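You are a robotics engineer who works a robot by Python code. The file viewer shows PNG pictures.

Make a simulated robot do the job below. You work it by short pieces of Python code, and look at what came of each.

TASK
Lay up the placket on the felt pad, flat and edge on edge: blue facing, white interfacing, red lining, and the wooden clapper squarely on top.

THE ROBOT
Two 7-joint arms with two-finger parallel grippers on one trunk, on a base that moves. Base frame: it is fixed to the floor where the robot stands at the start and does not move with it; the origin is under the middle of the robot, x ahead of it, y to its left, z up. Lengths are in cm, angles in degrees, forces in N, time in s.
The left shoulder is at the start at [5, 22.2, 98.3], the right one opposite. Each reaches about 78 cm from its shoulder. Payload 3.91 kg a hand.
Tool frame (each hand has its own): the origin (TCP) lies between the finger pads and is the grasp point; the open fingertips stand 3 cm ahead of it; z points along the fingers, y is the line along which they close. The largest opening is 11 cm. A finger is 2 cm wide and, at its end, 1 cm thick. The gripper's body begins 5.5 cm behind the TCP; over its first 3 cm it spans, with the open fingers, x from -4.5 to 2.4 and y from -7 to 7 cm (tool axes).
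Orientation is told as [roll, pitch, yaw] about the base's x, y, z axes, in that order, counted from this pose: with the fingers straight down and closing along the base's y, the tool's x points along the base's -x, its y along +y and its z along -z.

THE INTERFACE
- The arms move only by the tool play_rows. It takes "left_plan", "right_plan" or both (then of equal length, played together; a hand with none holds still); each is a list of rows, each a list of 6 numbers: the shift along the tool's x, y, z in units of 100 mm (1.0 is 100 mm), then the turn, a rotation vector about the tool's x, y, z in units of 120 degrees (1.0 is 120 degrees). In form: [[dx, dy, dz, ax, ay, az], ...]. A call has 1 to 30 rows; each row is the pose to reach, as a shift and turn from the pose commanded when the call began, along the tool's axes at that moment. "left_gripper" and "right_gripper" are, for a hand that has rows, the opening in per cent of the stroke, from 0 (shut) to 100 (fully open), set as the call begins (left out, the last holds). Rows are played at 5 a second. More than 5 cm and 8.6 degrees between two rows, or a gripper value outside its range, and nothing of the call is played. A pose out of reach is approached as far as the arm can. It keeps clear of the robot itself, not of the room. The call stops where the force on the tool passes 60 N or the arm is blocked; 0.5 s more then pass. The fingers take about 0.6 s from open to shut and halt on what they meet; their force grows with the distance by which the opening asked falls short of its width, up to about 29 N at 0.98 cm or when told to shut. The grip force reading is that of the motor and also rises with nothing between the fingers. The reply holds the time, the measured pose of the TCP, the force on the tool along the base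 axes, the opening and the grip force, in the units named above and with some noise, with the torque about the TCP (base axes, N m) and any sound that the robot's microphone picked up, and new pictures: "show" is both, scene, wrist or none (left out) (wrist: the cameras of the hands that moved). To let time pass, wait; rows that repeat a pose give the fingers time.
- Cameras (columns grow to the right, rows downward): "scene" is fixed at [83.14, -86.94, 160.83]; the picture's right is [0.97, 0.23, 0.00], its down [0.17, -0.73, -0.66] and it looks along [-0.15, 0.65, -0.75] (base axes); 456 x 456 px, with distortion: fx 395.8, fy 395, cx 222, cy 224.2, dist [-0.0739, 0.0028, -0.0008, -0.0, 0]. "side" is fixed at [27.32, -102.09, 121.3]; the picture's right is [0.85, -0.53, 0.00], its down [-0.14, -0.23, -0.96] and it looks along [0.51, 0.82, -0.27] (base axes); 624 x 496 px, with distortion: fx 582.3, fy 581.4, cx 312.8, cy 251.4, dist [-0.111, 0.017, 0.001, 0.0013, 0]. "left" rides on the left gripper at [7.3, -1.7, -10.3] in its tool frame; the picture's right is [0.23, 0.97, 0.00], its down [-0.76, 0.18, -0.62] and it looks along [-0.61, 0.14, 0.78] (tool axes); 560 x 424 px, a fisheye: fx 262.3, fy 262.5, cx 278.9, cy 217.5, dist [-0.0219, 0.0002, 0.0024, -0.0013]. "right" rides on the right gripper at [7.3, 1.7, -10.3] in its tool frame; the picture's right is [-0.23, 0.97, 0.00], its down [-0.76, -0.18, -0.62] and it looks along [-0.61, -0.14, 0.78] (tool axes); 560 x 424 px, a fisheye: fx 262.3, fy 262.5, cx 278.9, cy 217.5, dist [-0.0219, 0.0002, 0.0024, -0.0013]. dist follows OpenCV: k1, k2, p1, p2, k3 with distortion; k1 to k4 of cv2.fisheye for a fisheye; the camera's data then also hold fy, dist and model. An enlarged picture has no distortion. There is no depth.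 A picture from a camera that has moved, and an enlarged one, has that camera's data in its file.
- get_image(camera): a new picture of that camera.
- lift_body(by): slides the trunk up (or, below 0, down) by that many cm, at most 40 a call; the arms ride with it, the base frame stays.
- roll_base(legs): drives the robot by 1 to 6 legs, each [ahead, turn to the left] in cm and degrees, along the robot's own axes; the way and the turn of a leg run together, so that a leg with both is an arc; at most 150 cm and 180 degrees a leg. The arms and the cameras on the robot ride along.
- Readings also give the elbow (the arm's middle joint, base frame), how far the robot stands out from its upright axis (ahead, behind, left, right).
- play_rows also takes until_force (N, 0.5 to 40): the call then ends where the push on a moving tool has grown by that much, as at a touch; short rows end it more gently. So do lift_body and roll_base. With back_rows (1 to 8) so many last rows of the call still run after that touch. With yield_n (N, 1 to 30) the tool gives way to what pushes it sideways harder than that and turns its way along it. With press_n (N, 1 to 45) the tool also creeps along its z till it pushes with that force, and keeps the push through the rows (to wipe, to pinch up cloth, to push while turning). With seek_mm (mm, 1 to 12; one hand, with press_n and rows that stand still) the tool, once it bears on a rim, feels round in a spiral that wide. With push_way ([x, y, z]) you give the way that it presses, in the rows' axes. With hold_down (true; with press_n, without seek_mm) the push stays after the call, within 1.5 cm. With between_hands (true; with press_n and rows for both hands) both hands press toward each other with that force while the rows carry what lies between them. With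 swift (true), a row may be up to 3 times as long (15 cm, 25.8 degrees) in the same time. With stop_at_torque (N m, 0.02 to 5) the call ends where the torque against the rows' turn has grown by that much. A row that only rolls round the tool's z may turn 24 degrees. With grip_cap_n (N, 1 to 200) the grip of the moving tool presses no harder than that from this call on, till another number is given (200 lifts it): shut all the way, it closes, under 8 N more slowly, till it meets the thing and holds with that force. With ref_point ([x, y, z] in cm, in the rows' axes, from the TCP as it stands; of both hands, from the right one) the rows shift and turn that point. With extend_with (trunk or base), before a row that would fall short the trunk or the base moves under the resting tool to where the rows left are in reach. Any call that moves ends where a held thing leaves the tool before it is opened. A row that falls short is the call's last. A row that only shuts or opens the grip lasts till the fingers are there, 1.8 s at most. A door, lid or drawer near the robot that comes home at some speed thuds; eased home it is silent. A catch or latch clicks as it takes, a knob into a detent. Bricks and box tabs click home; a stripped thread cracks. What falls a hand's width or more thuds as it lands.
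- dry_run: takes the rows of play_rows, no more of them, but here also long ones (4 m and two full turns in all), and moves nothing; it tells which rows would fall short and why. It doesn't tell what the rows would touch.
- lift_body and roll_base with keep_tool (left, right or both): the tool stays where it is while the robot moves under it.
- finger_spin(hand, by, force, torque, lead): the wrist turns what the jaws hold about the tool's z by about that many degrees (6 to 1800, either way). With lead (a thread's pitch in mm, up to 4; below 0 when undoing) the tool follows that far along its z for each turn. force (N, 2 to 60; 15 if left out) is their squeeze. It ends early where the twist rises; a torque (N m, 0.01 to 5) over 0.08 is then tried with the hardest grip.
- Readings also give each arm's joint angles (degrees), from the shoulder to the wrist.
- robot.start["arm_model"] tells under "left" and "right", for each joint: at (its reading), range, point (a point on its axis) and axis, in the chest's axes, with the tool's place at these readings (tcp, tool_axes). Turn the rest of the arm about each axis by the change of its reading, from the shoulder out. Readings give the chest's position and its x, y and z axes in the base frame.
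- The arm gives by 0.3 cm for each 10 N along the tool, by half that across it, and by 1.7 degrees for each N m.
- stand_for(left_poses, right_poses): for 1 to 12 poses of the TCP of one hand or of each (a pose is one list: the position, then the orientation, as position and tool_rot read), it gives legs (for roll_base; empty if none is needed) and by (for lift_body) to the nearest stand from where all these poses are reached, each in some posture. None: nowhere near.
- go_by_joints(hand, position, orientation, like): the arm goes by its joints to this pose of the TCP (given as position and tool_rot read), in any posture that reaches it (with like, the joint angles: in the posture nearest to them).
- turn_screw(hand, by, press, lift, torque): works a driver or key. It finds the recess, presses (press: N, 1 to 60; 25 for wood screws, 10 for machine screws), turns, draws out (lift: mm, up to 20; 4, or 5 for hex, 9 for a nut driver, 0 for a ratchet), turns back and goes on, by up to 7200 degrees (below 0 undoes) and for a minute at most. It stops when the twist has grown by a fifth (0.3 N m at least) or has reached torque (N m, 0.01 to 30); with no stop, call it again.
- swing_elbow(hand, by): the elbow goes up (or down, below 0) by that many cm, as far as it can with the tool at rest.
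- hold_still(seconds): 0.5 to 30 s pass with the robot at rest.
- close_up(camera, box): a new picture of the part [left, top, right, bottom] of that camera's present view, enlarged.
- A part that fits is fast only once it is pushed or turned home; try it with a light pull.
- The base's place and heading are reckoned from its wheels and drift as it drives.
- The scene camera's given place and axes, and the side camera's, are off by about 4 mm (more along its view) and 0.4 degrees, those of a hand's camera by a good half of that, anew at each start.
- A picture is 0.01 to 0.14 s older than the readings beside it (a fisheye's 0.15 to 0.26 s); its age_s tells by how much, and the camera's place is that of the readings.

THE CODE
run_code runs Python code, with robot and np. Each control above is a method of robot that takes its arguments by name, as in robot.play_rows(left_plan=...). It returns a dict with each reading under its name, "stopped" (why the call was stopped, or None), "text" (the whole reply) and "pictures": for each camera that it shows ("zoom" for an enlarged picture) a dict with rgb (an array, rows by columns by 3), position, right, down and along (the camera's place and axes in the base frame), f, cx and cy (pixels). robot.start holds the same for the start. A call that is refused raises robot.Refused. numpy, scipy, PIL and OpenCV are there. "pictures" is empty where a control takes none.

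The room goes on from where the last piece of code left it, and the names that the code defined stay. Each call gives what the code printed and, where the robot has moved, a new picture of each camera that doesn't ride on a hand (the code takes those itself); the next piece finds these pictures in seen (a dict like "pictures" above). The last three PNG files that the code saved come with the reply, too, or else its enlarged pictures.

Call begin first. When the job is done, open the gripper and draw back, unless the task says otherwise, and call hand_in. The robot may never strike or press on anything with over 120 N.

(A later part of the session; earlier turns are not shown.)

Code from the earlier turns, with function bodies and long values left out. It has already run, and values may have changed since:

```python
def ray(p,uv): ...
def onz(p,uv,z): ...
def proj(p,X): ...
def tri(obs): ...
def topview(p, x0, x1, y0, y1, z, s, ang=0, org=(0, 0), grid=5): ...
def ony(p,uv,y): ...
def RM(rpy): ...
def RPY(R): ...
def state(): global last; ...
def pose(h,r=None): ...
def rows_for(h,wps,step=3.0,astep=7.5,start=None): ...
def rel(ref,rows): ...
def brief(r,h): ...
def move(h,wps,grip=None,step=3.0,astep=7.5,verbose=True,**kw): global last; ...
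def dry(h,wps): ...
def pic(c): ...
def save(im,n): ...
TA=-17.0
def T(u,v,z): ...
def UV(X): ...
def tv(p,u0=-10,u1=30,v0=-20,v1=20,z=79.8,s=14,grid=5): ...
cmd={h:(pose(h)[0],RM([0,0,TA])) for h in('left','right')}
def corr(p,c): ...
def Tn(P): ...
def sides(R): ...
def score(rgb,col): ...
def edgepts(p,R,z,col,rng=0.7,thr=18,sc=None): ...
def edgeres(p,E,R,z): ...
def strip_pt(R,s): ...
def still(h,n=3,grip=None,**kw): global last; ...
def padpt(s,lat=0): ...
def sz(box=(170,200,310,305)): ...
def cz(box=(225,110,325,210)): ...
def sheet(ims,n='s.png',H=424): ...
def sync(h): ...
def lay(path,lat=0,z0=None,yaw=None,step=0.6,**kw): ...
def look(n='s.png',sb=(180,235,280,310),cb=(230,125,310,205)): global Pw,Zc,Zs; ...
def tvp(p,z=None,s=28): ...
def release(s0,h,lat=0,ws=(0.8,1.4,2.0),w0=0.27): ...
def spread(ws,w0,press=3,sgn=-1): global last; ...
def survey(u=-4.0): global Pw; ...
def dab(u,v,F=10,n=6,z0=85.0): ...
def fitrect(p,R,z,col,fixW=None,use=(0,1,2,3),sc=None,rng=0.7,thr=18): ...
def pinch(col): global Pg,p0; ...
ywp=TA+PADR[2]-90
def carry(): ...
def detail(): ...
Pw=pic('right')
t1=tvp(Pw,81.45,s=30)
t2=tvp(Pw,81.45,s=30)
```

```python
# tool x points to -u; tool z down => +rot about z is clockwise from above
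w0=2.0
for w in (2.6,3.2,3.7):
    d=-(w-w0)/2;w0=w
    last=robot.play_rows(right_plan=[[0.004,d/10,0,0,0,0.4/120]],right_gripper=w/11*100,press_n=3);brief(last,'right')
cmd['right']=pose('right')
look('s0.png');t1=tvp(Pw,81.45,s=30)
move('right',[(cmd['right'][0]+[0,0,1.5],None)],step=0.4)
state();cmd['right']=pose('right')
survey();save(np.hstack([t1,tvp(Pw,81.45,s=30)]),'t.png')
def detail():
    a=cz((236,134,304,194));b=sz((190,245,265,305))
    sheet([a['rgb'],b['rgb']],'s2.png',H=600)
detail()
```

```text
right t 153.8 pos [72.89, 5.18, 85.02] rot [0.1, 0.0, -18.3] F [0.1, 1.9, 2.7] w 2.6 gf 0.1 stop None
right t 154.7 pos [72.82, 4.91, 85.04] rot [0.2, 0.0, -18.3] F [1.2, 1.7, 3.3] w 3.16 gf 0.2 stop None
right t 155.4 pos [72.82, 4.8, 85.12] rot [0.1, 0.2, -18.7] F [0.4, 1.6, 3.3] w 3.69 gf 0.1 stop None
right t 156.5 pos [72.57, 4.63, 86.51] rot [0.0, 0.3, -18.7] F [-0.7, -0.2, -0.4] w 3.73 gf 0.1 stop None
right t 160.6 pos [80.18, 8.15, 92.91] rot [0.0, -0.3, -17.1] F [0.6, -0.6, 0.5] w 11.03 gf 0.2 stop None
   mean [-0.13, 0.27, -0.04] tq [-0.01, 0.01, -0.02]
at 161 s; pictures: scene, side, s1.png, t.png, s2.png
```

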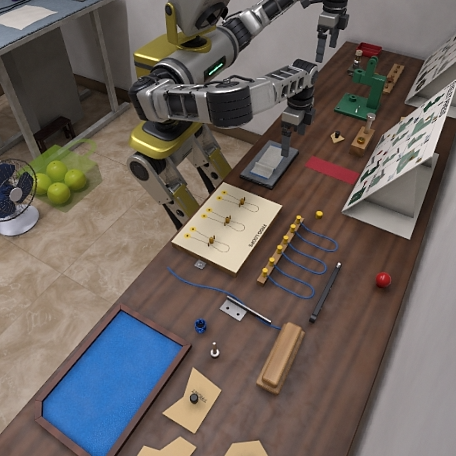

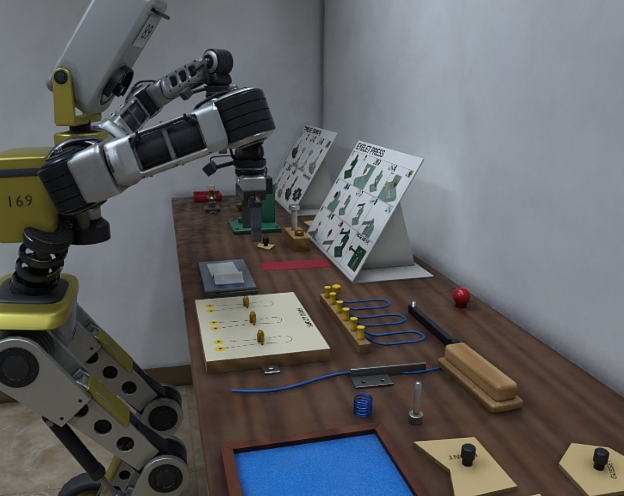

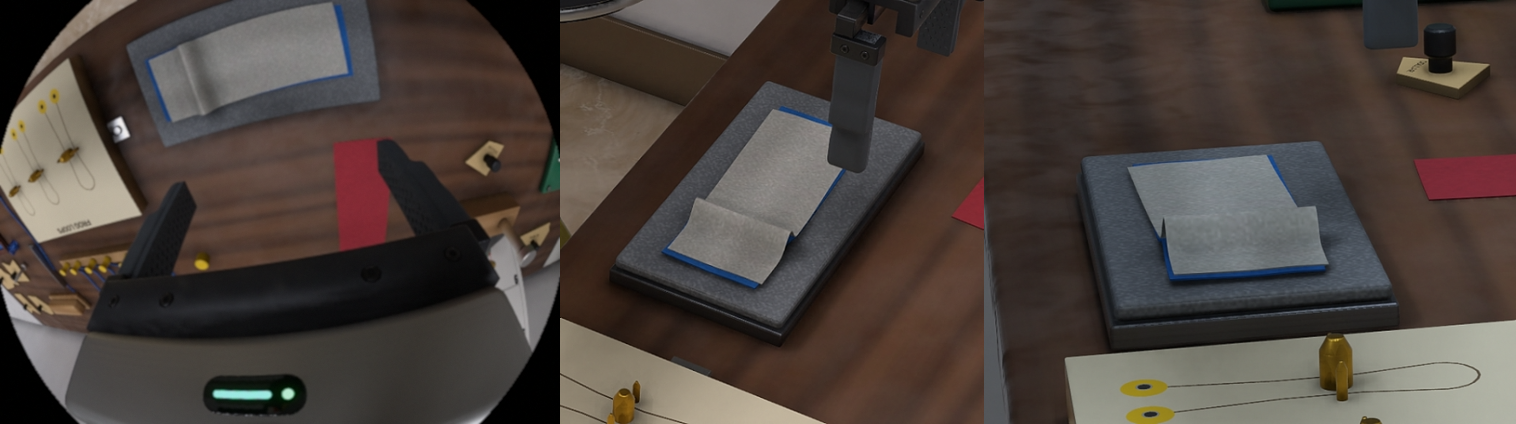

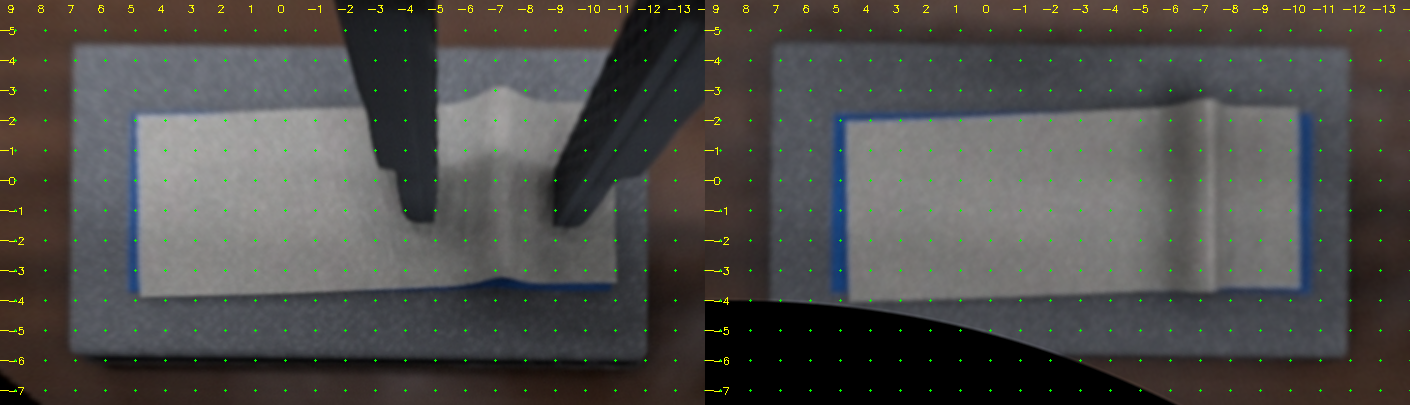

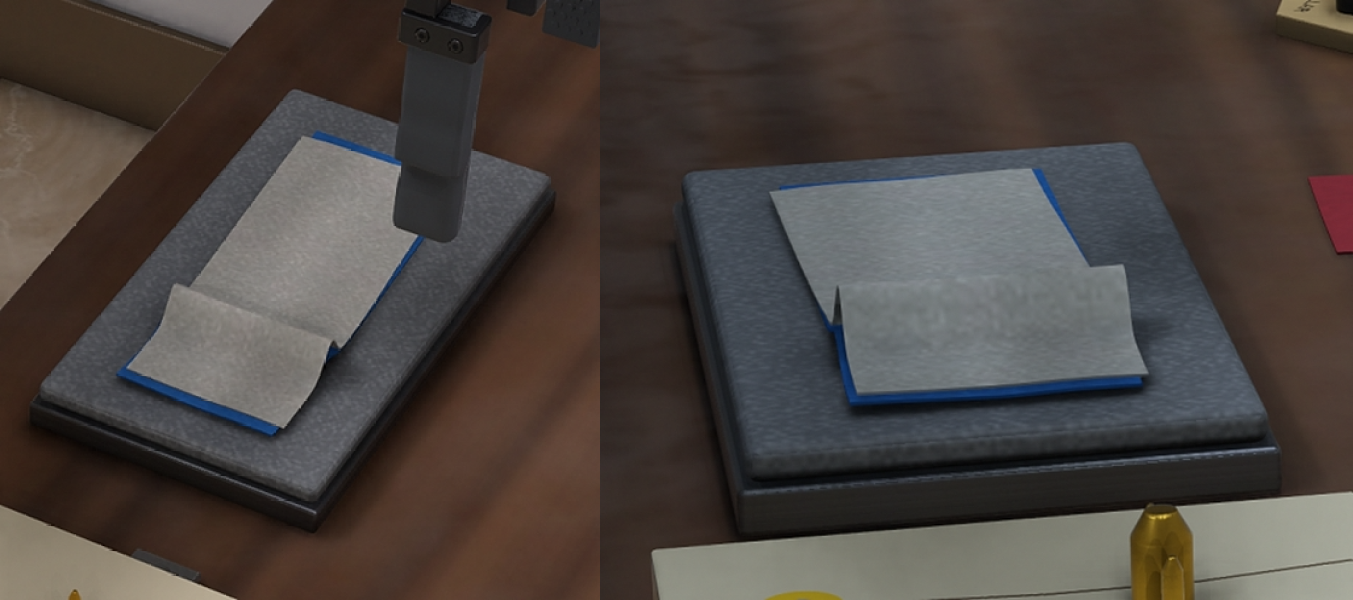

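```python
cmd['right']=(pose('right')[0],cmd['right'][1])
move('right',[(T(-0.75,-4.0,88),[0,0,ywp])],grip=9/11*100);sync('right')
move('right',[(T(-0.75,-4.0,85.4),None)],step=0.5)
still('right',7,press_n=4)
Pw=pic('right');t1=tvp(Pw,81.45,s=30)
for w in (9.35,9.7,10.05,10.4):
    last=robot.play_rows(right_plan=[[0,0,0,0,0,0.45/120]]*2,right_gripper=w/11*100,press_n=4);brief(last,'right')
cmd['right']=pose('right')
look('s1.png');save(np.hstack([t1,tvp(Pw,81.45,s=30)]),'t.png');detail()
```

```text
right t 162.1 pos [73.37, 7.31, 87.86] rot [0.0, -0.5, -17.1] F [-1.2, 0.8, -0.3] w 8.99 gf 0.1 stop None
right t 164.0 pos [73.47, 7.38, 85.47] rot [0.0, -0.3, -17.1] F [-0.2, 0.1, 0.1] w 8.99 gf 0.1 stop None
right t 165.5 pos [73.46, 7.51, 85.08] rot [0.0, -0.3, -17.1] F [-1.4, -0.5, 3.4] w 8.99 gf 0.0 stop None
   mean [-0.27, -0.04, 1.86] tq [-0.02, 0.02, -0.05]
right t 166.1 pos [73.48, 7.53, 85.08] rot [0.1, -0.5, -17.5] F [0.0, 0.8, 3.6] w 9.27 gf 0.1 stop None
right t 166.7 pos [73.5, 7.55, 85.08] rot [-0.1, -0.5, -17.7] F [0.2, 0.3, 4.0] w 9.65 gf 0.0 stop None
right t 167.6 pos [73.48, 7.55, 85.08] rot [0.1, -0.6, -18.1] F [-0.1, 0.0, 2.5] w 10.04 gf 0.0 stop None
right t 168.1 pos [73.49, 7.53, 85.07] rot [0.0, -0.4, -18.6] F [-0.3, -1.0, 5.4] w 10.43 gf 0.2 stop None
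at 168 s; pictures: scene, side, s1.png, t.png, s2.png
```

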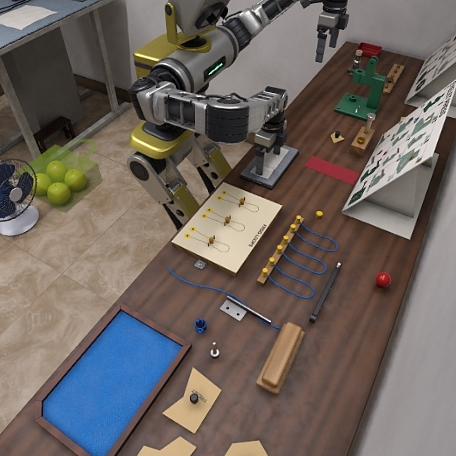

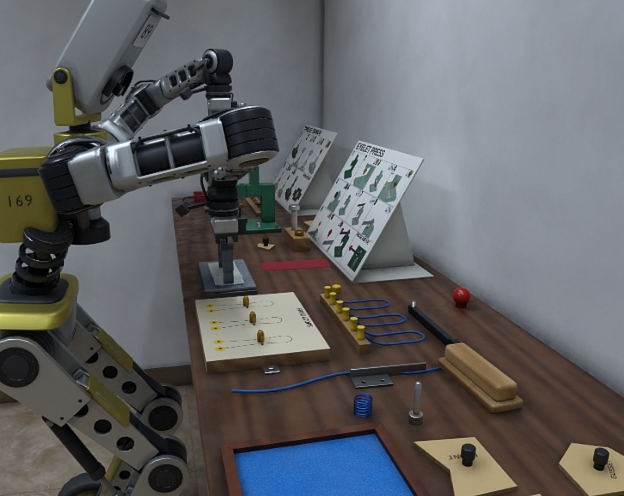

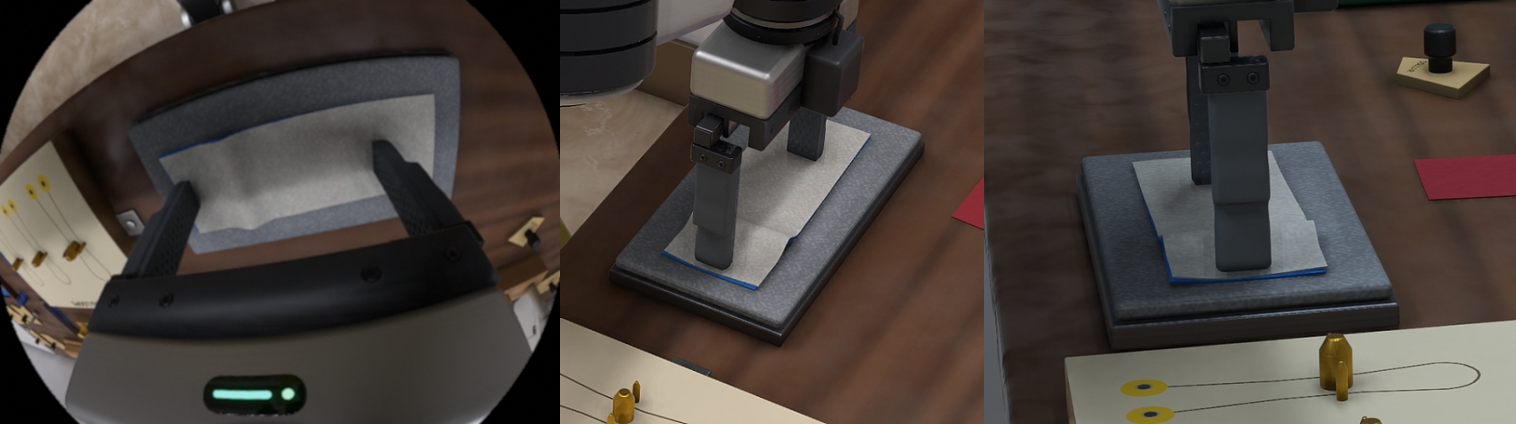

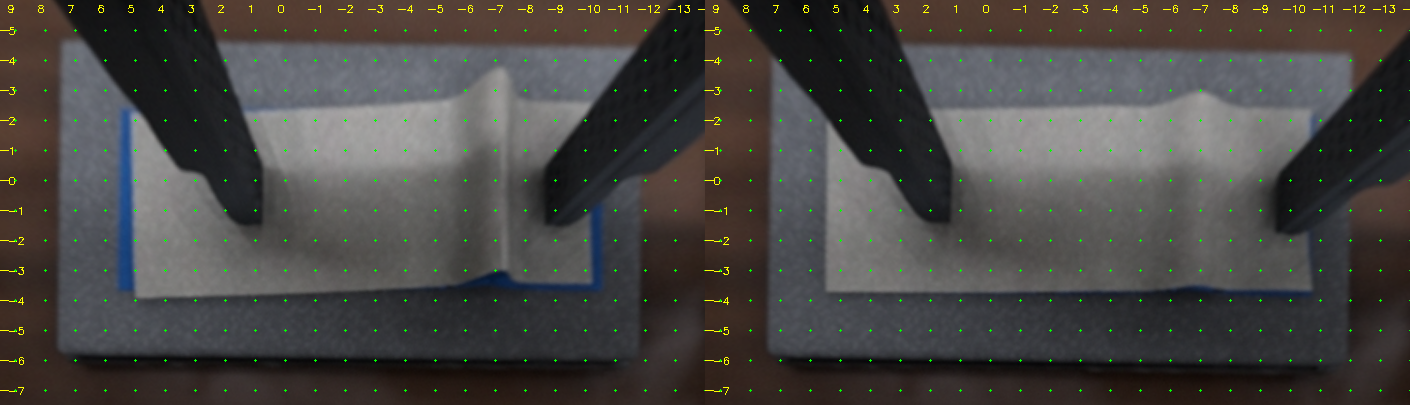

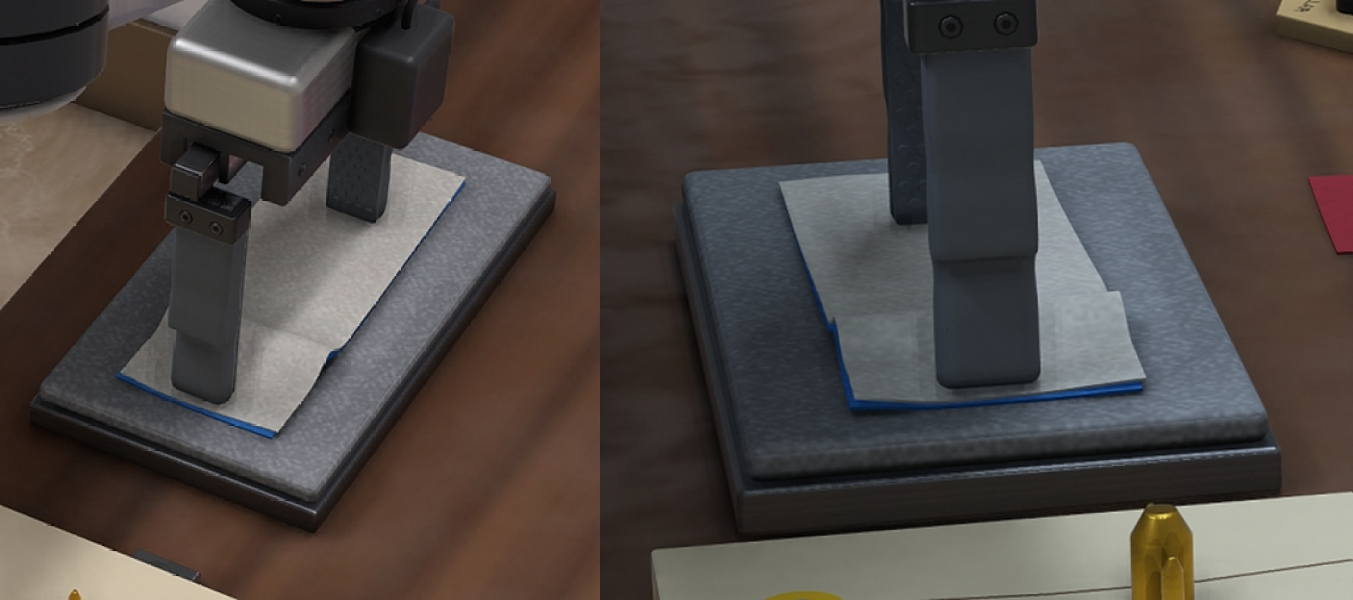

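```python
robot.hold_still(seconds=15)
move('right',[(cmd['right'][0]+[0,0,1.5],None)],step=0.3)
state();cmd['right']=pose('right')
survey();save(tvp(Pw,81.45,s=36),'t.png');detail()
```

```text
right t 184.4 pos [73.5, 7.45, 86.39] rot [0.0, -0.3, -18.9] F [0.0, -0.5, -0.6] w 10.46 gf 0.1 stop None
right t 188.1 pos [79.98, 8.06, 92.87] rot [0.1, 0.2, -16.7] F [0.5, 0.5, -0.3] w 11.01 gf 0.0 stop None
   mean [-0.01, 0.07, -0.33] tq [-0.02, 0.02, 0.02]
at 189 s; pictures: scene, side, s1.png, t.png, s2.png
```

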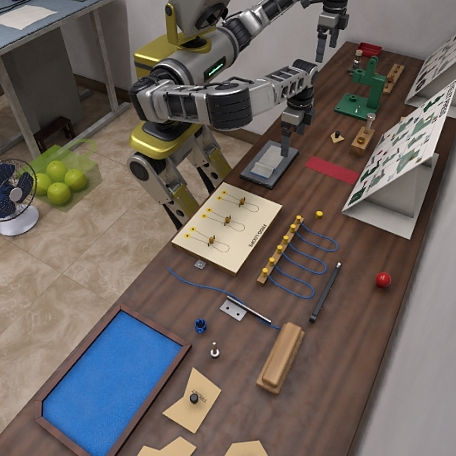

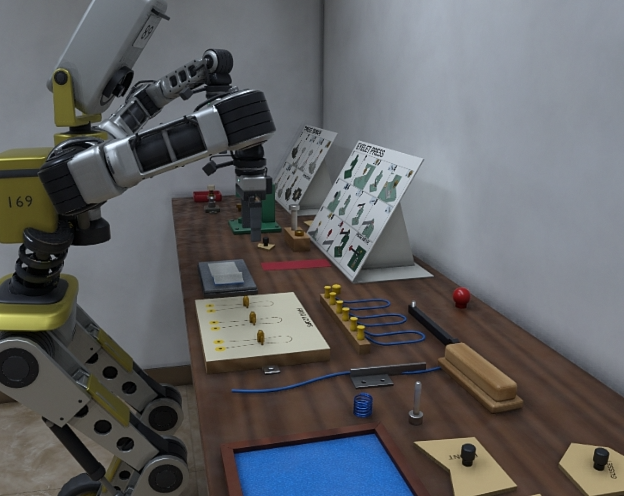

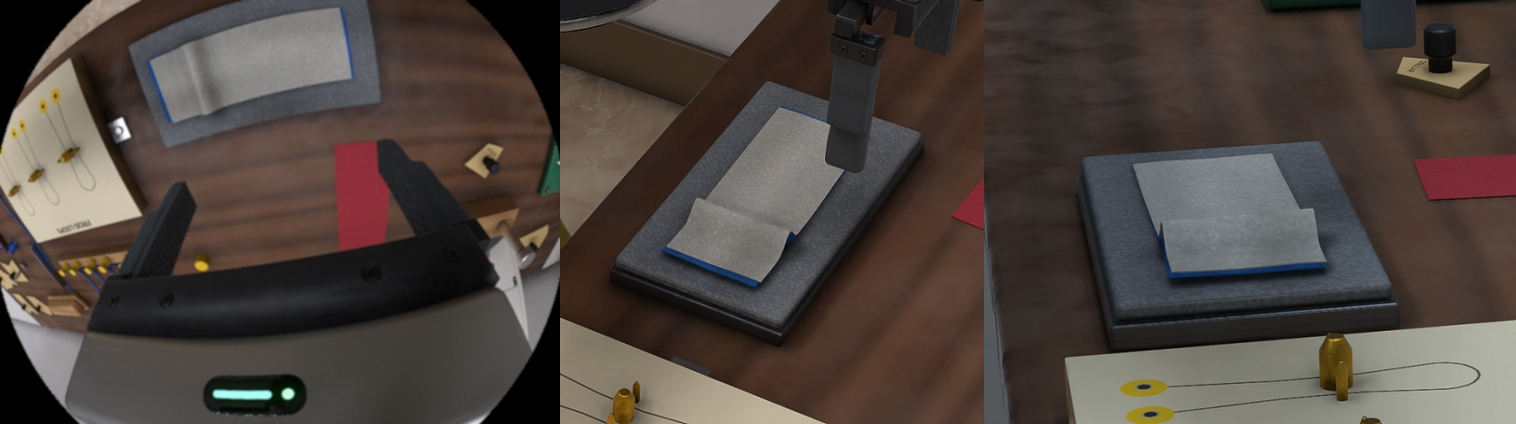

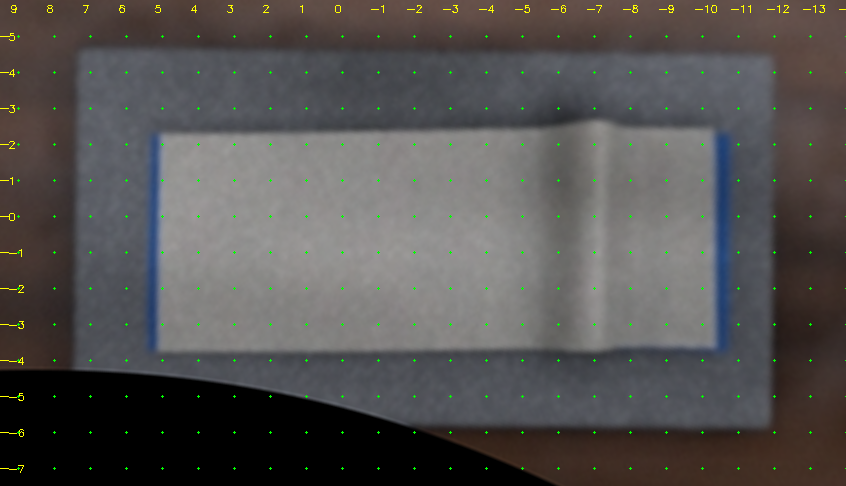

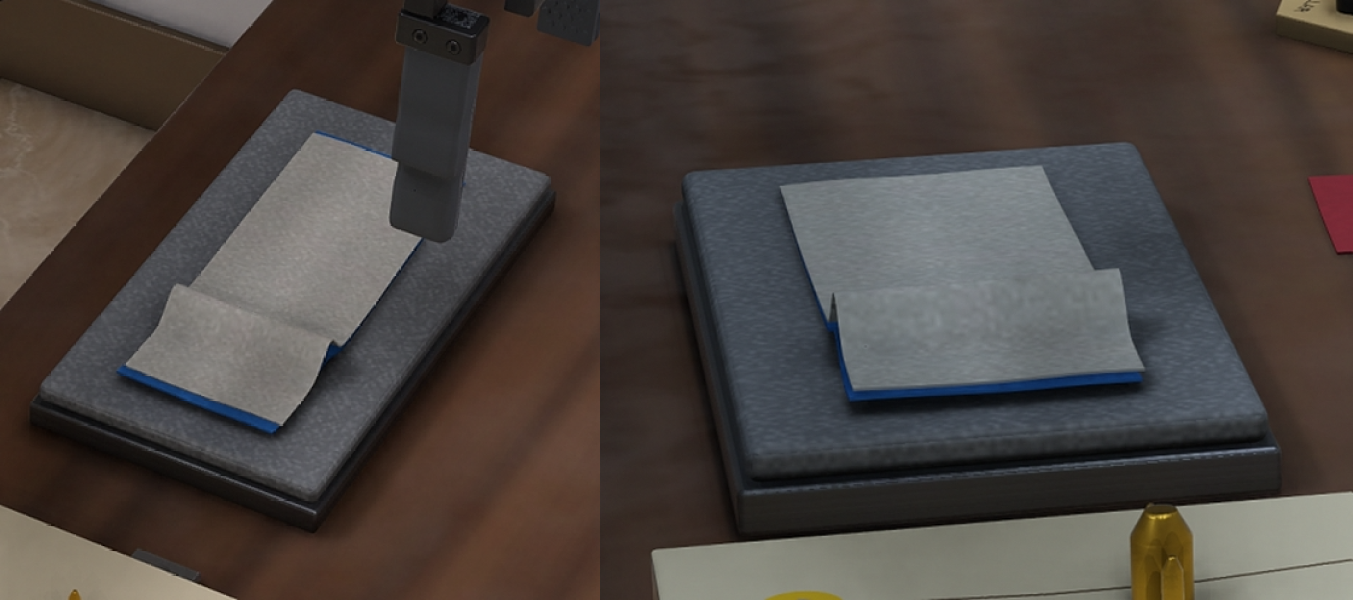

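```python
def dab(u,v,F=10,n=8,z0=85.1,hold=0):
    move('right',[(T(u,v,z0+2.2),None)],step=1.5,verbose=False)
    move('right',[(T(u,v,z0+0.25),None)],step=0.25,verbose=False)
    still('right',n,press_n=F)
    if hold: robot.hold_still(seconds=hold)
    im=sz((190,245,265,305))['rgb']
    move('right',[(cmd['right'][0]+[0,0,2.4],None)],step=0.3,verbose=False);sync('right')
    return im
move('right',[(T(-0.7,-6.9,88),None)],grip=2.5);sync('right')
a=dab(-0.7,-6.9,F=15,hold=3)
b=sz((190,245,265,305))['rgb']
survey();save(tvp(Pw,81.45,s=36),'t.png');sheet([a,b],'s2.png',500)
```

```text
right t 189.9 pos [72.83, 4.65, 87.97] rot [0.3, -0.1, -16.5] F [0.0, 0.0, -0.2] w 0.33 gf 0.1 stop None
right t 194.5 pos [72.58, 4.67, 85.01] rot [0.3, -0.2, -16.6] F [-1.3, 0.3, 15.5] w 0.1 gf 0.1 stop None
   mean [-1.18, -0.35, 12.85] tq [-0.02, 0.06, -0.02]
right t 203.6 pos [80.03, 7.95, 92.94] rot [0.1, 0.2, -16.6] F [0.4, 0.6, -0.2] w 10.98 gf 0.0 stop None
   mean [-0.09, -0.02, -0.15] tq [-0.02, 0.0, 0.0]
at 204 s; pictures: scene, side, s1.png, t.png, s2.png
```

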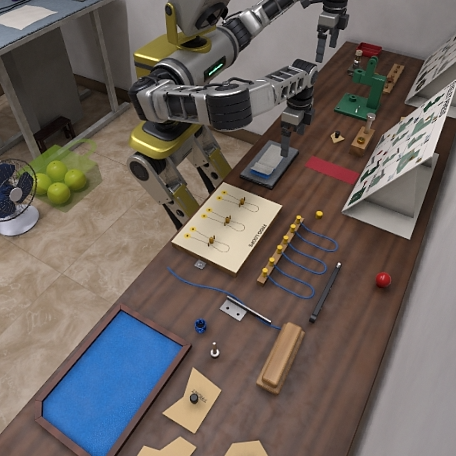

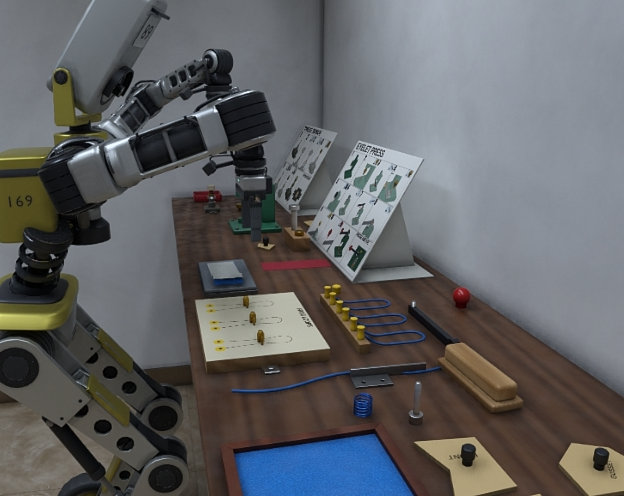

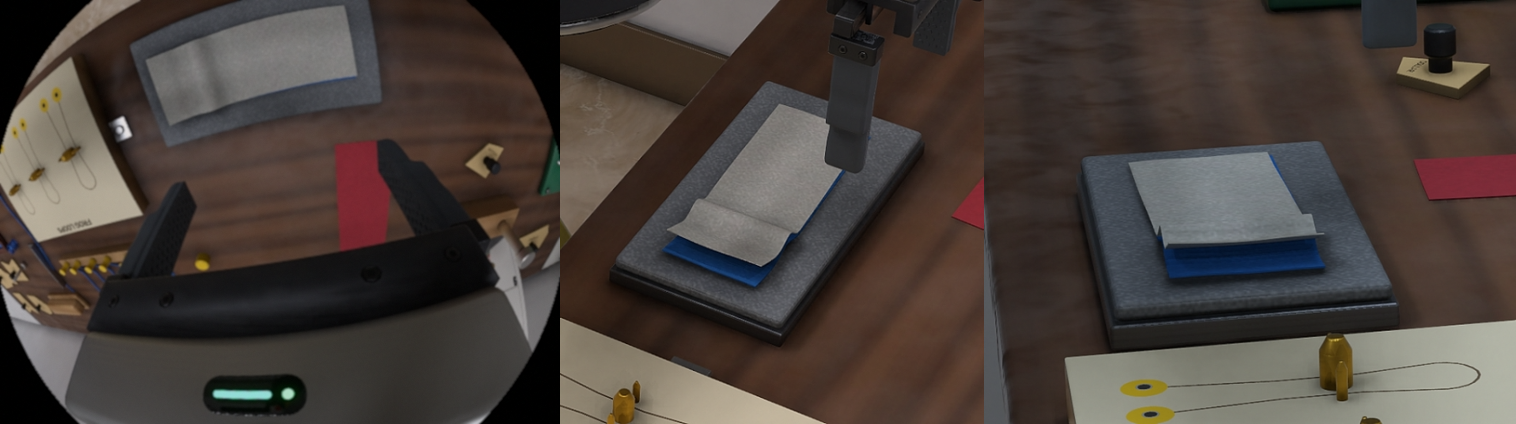

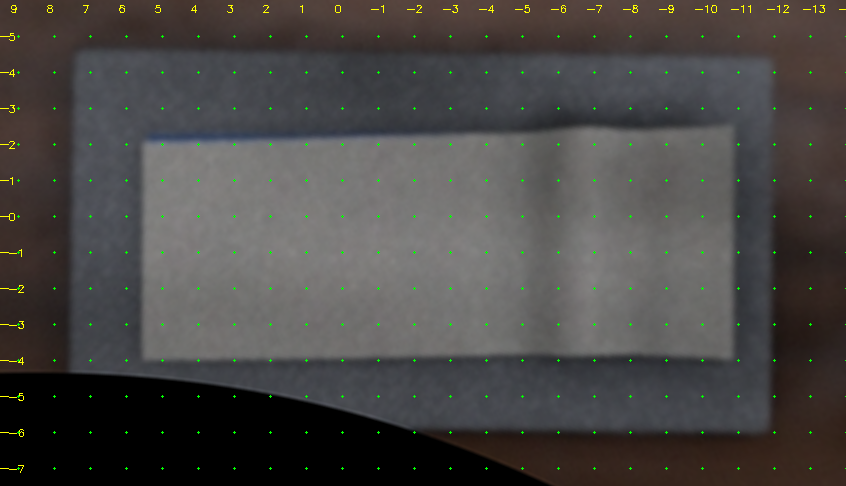

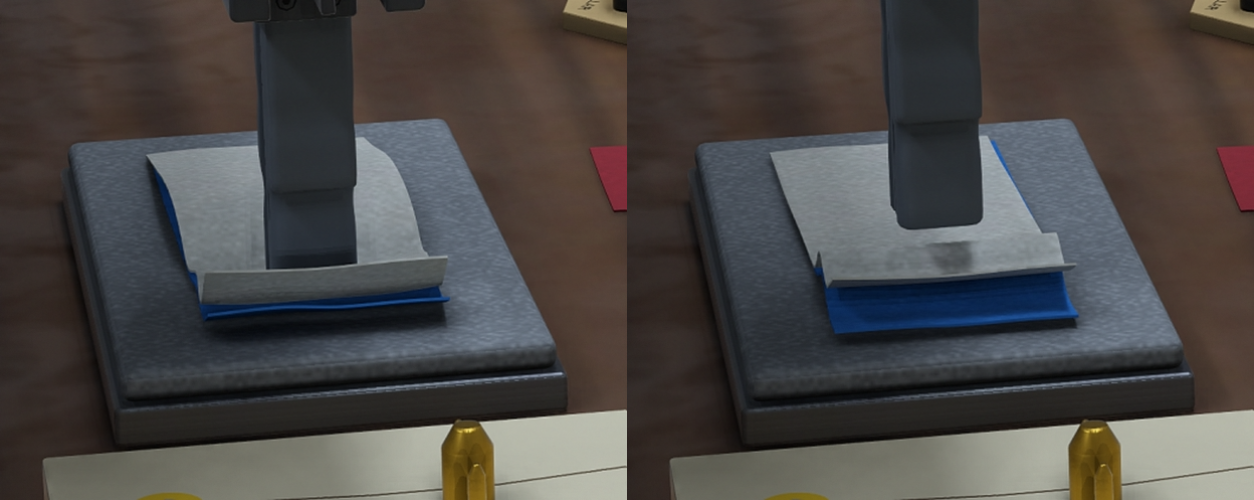

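```python
move('right',[(T(-0.7,-9.2,88),None)],grip=2.5);sync('right')
a=dab(-0.7,-9.2,F=4)
b=sz((190,245,265,305))['rgb']
c=dab(-0.7,-4.9,F=4)
d=sz((190,245,265,305))['rgb']
survey();save(tvp(Pw,81.45,s=36),'t.png');sheet([a,b,c,d],'s2.png',360)
```

```text
right t 205.5 pos [72.14, 2.4, 87.91] rot [0.0, -0.1, -16.7] F [-0.6, 0.2, 0.0] w 0.35 gf 0.0 stop None
right t 210.3 pos [71.96, 2.42, 85.1] rot [0.1, -0.2, -16.7] F [-0.5, 0.4, 3.6] w 0.27 gf 0.8 stop None
   mean [-0.07, 0.11, 2.33] tq [0.01, 0.03, -0.01]
right t 217.4 pos [73.26, 6.58, 85.06] rot [0.0, -0.2, -16.7] F [-1.1, -1.4, 4.4] w 0.21 gf 0.5 stop None
   mean [-0.24, -0.57, 2.78] tq [-0.03, 0.0, -0.04]
right t 223.4 pos [80.02, 7.94, 93.0] rot [-0.1, 0.0, -16.6] F [0.4, -0.7, 0.3] w 11.02 gf 0.0 stop None
   mean [-0.08, -0.03, 0.02] tq [0.01, -0.02, -0.02]
at 224 s; pictures: scene, side, s1.png, t.png, s2.png
```

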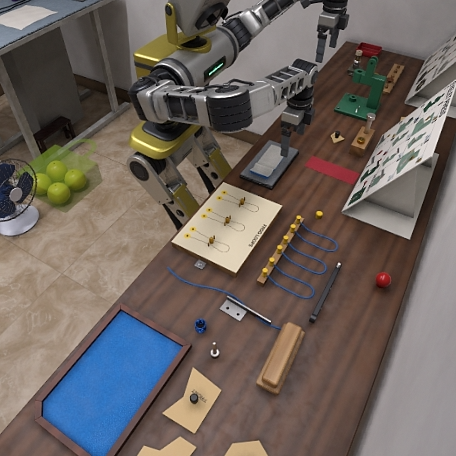

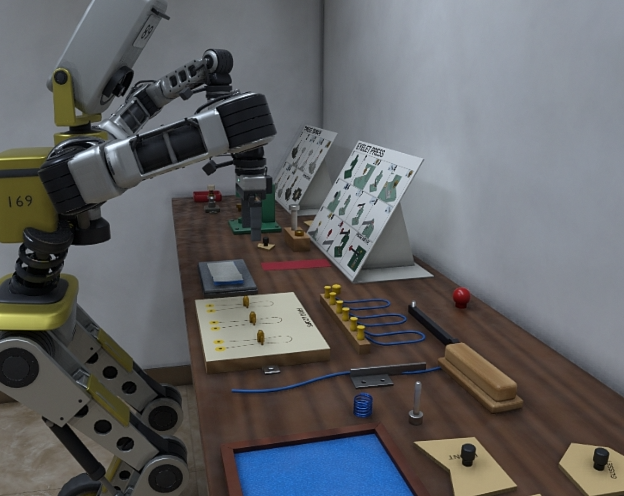

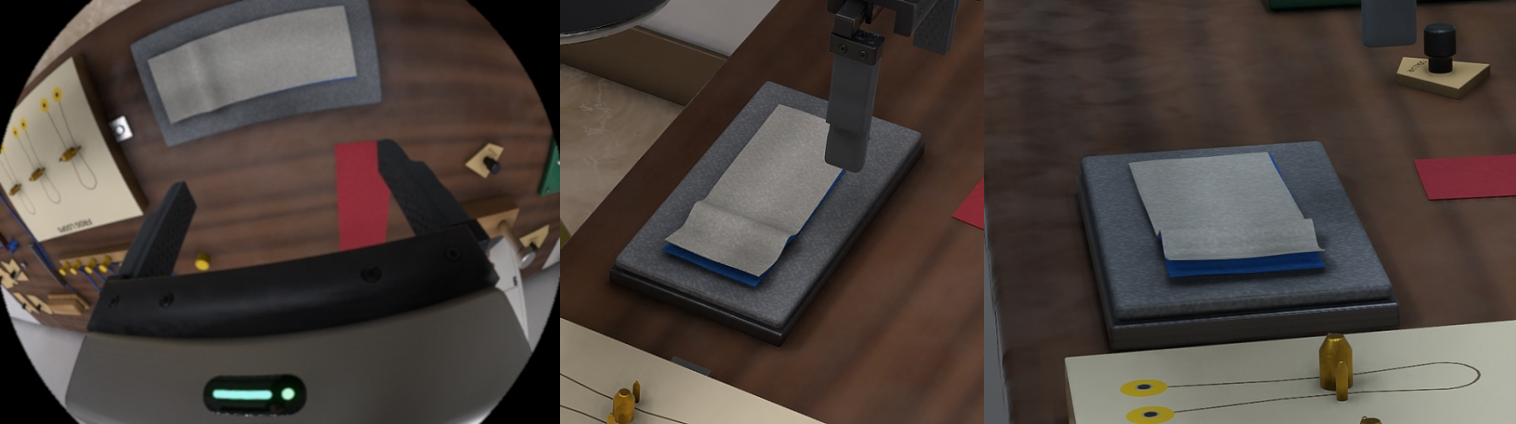

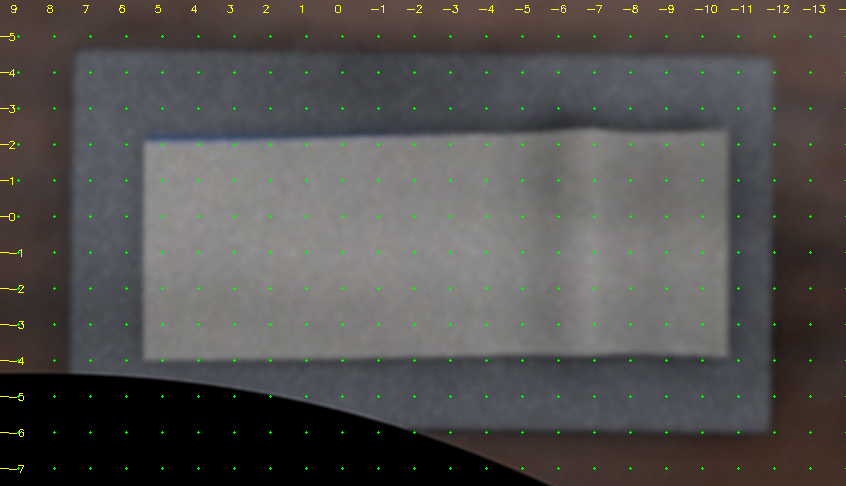

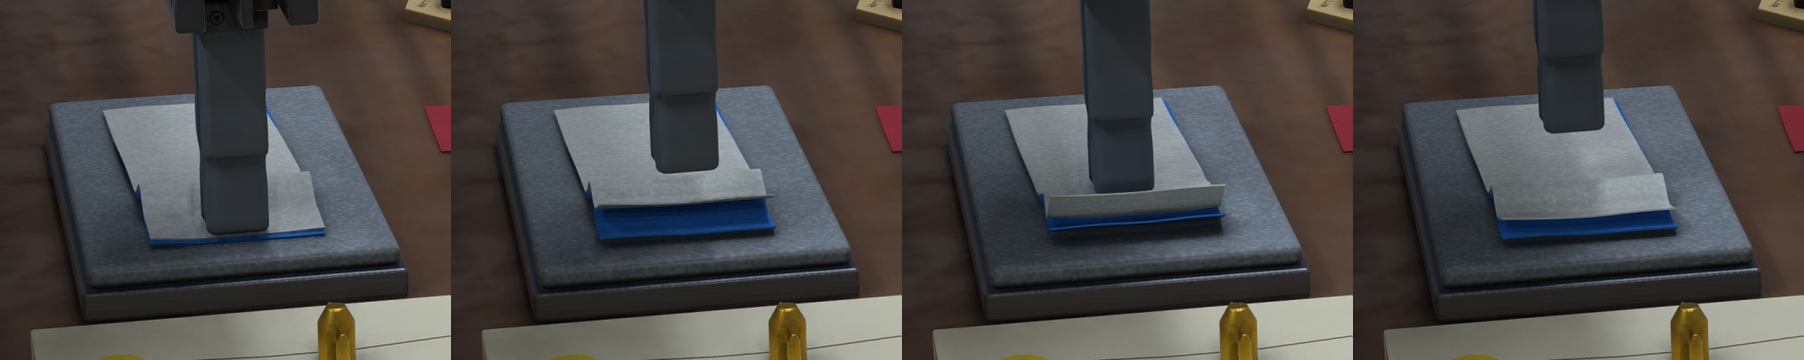

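```python
def setdown(v=-3.5,w=10.4,F=4,u=-0.75,z=85.45):
    move('right',[(T(u,v,88),[0,0,ywp])],grip=w/11*100,verbose=False);sync('right')
    move('right',[(T(u,v,z),None)],step=0.3,verbose=False)
    still('right',8,press_n=F)
def nudge(du,dv,dcw,F=4,n=3,w=None):
    global last
    kw={} if w is None else {'right_gripper':w/11*100}
    rows=[[-du/10*k/n,dv/10*k/n,0,0,0,dcw/120*k/n] for k in range(1,n+1)]
    last=robot.play_rows(right_plan=rows+[rows[-1]],press_n=F,**kw);brief(last,'right');cmd['right']=pose('right')
def liftoff():
    move('right',[(cmd['right'][0]+[0,0,1.8],None)],step=0.3,verbose=False);state();cmd['right']=pose('right')
setdown()
Pw=pic('right');t1=tvp(Pw,81.45,s=30)
nudge(0.16,-0.08,0.8)
Pw=pic('right');save(np.hstack([t1,tvp(Pw,81.45,s=30)]),'t.png');detail()
```

```text
right t 229.3 pos [73.75, 7.98, 85.16] rot [0.0, 0.1, -16.6] F [-1.1, -1.4, 3.9] w 10.42 gf 0.5 stop None
   mean [-0.12, -0.38, 2.09] tq [-0.06, 0.01, -0.03]
right t 230.4 pos [73.76, 7.91, 84.99] rot [-0.1, 0.0, -17.4] F [-0.8, 1.5, 3.2] w 10.41 gf 0.0 stop None
at 230 s; pictures: scene, side, t.png, s2.png
```

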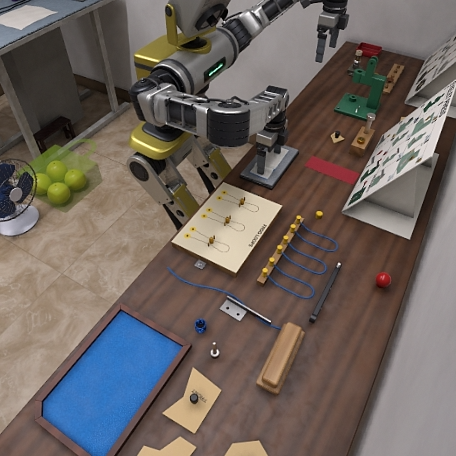

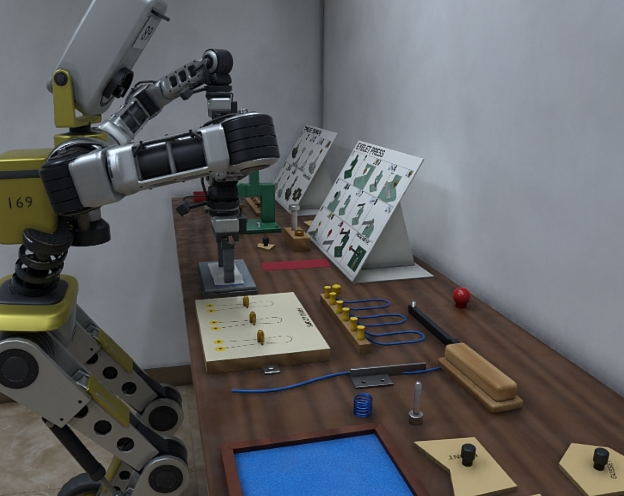

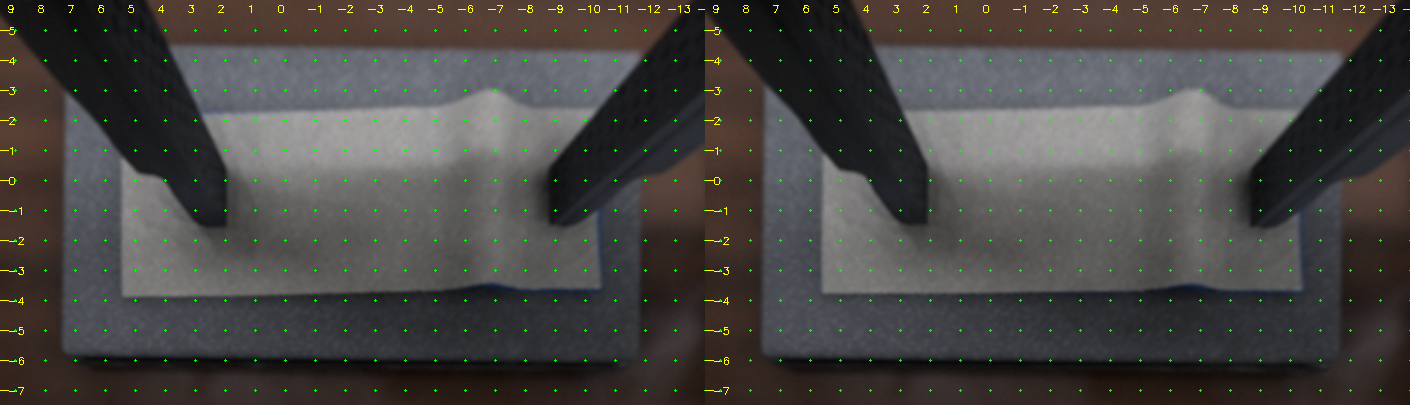

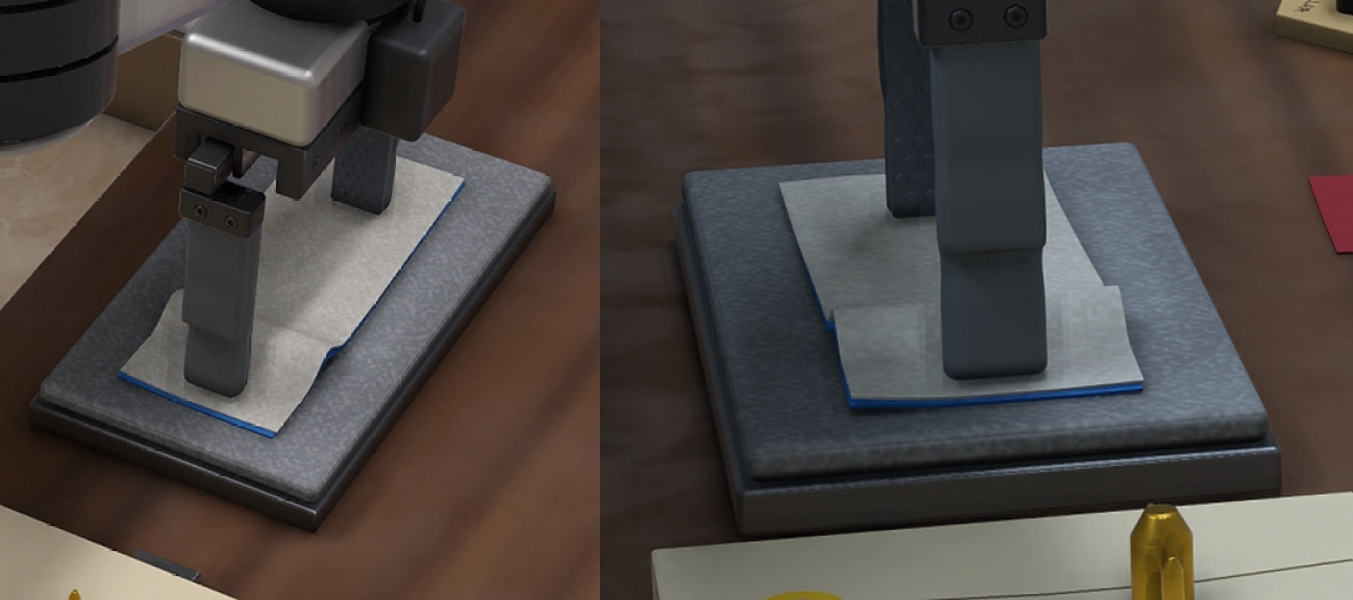

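```python
liftoff();survey()
save(tvp(Pw,81.45,s=36),'t0.png')
WH=fitrect(Pw,[-0.74,-2.53,90.2,16,6],81.45,'white',sc=Pw['rgb'][...,0].astype(float),thr=15)
pinch('red')
```

```text
right t 235.7 pos [80.06, 7.83, 92.87] rot [0.0, 0.1, -17.0] F [-0.1, -1.0, 0.8] w 10.98 gf 0.1 stop None
   mean [0.07, 0.05, -0.08] tq [-0.03, 0.07, -0.01]
white [-0.68 -2.66 90.17 16.08  6.1 ] n [20 25  9  9] med 0.023 ends [-0.7   5.38] [ -0.65 -10.7 ]
right t 239.2 pos [89.27, 12.67, 91.8] rot [-0.1, 0.2, -109.9] F [0.5, -0.7, -0.1] w 4.02 gf 0.3 stop None
right t 240.5 pos [89.23, 12.77, 84.86] rot [0.0, 0.3, -109.7] F [-1.3, 0.5, 0.7] w 4.02 gf 0.0 stop None
right t 242.0 pos [89.42, 12.86, 83.51] rot [-0.1, 0.3, -109.7] F [0.1, -0.1, -0.9] w 4.02 gf 0.1 stop None
right t 244.2 pos [89.43, 12.7, 83.06] rot [0.0, 0.4, -109.7] F [1.1, 0.3, 4.9] w 4.02 gf 0.1 stop None
   mean [-0.71, -0.47, 4.16] tq [0.02, 0.04, 0.02]
right t 250.3 pos [89.44, 12.71, 83.06] rot [-0.1, 0.1, -109.9] F [0.2, 1.2, 5.7] w 0.23 gf 5.1 stop None
   mean [-0.15, -0.11, 5.94] tq [-0.03, 0.01, 0.01]
TCP [12.93  5.74 83.06]
at 250 s; pictures: scene, side, t0.png, t.png, s.png
```

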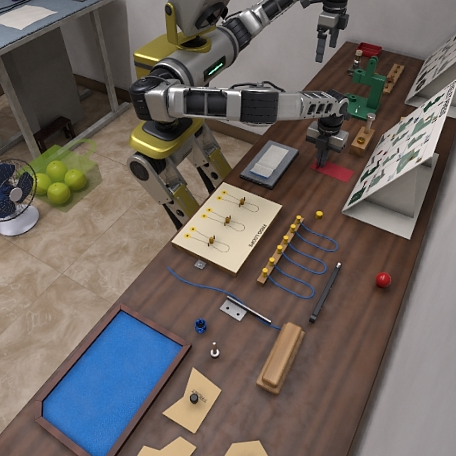

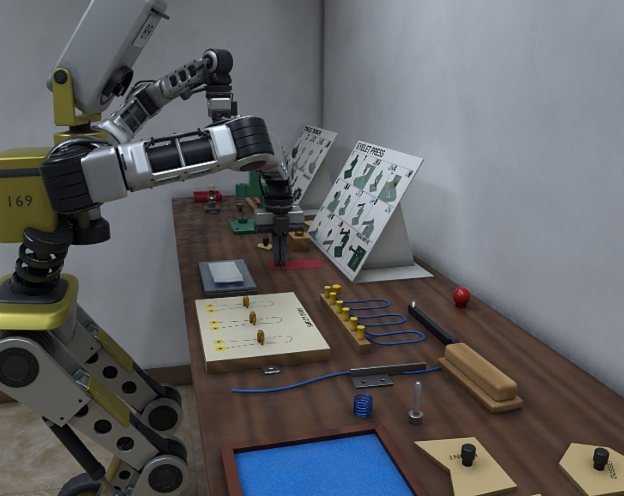

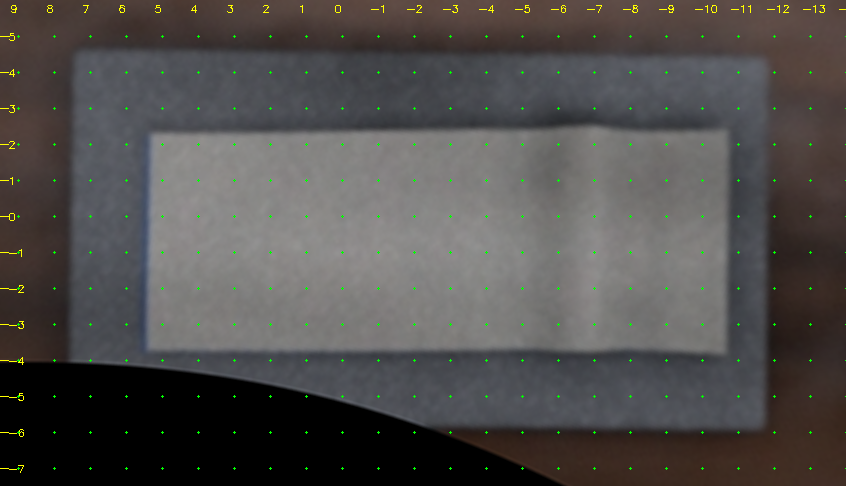

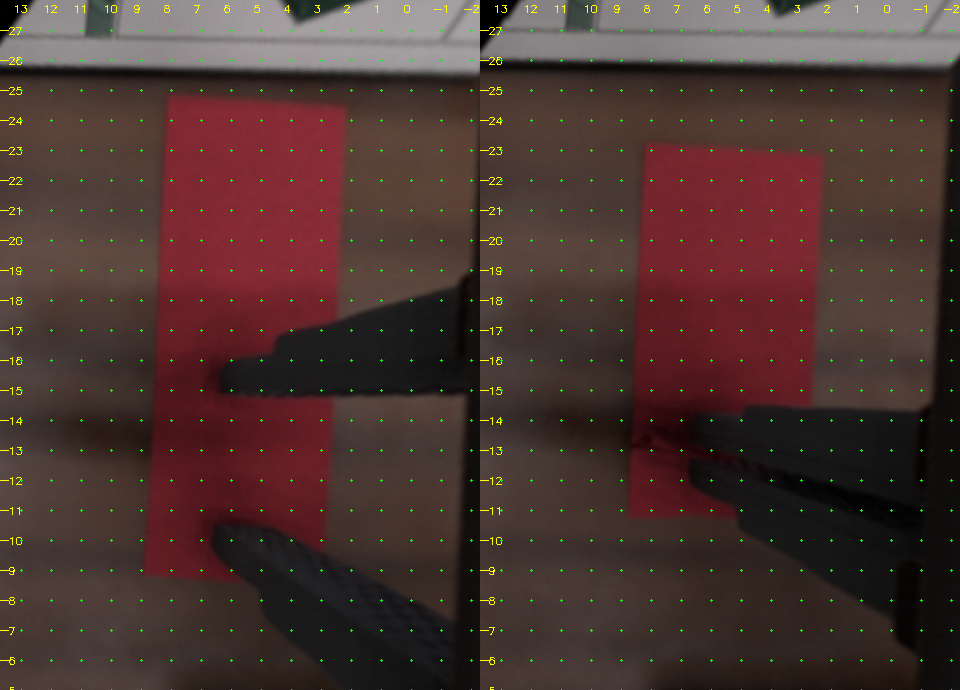

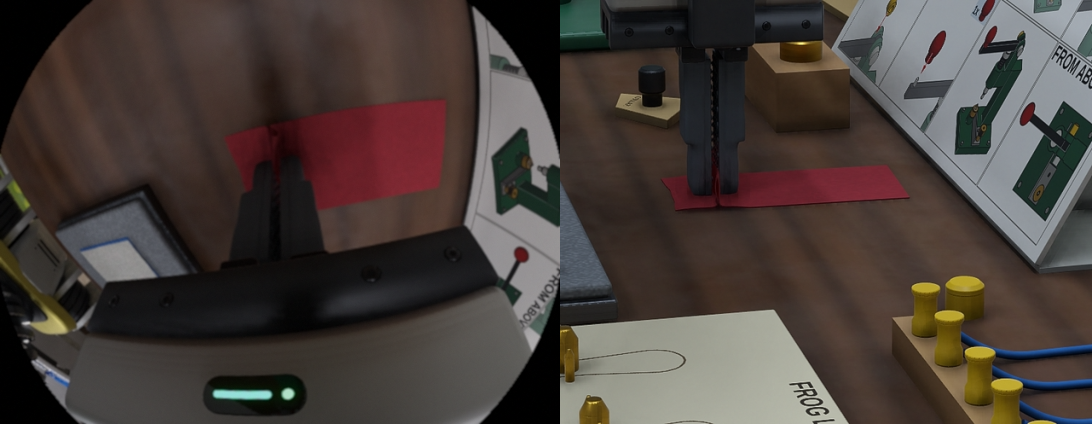

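```python
PADR=np.array([-0.72,-2.57,90.2,16,6]);ywp=TA+0.2;ZPT=85.1
carry();look('s0.png')
lay([(10.5,7.2),(9.7,6.0),(9,4.7),(8,3.1),(6.6,1.3)],lat=0.1)
look('s1.png')
lay([(4.5,-0.4),(3.0,-1.2)],lat=0.1)
look('s2.png');save(tvp(Pw,81.5,s=36),'t.png')
```

```text
right t 253.7 pos [89.28, 12.84, 97.6] rot [-0.3, 0.1, -109.9] F [0.4, 0.5, -0.8] w 0.23 gf 5.3 stop None
right t 258.6 pos [76.02, 15.0, 97.77] rot [-0.1, 0.0, -16.7] F [-0.6, -0.5, 0.4] w 0.23 gf 5.3 stop None
right t 264.1 pos [74.44, 9.96, 91.63] rot [0.0, 0.1, -16.8] F [-0.2, 0.4, 0.4] w 0.23 gf 5.2 stop None
right t 266.4 pos [73.67, 7.52, 88.01] rot [-0.1, 0.1, -16.8] F [-0.4, 0.3, -0.6] w 0.23 gf 4.5 stop None
at 267 s; pictures: scene, side, s1.png, s2.png, t.png
```

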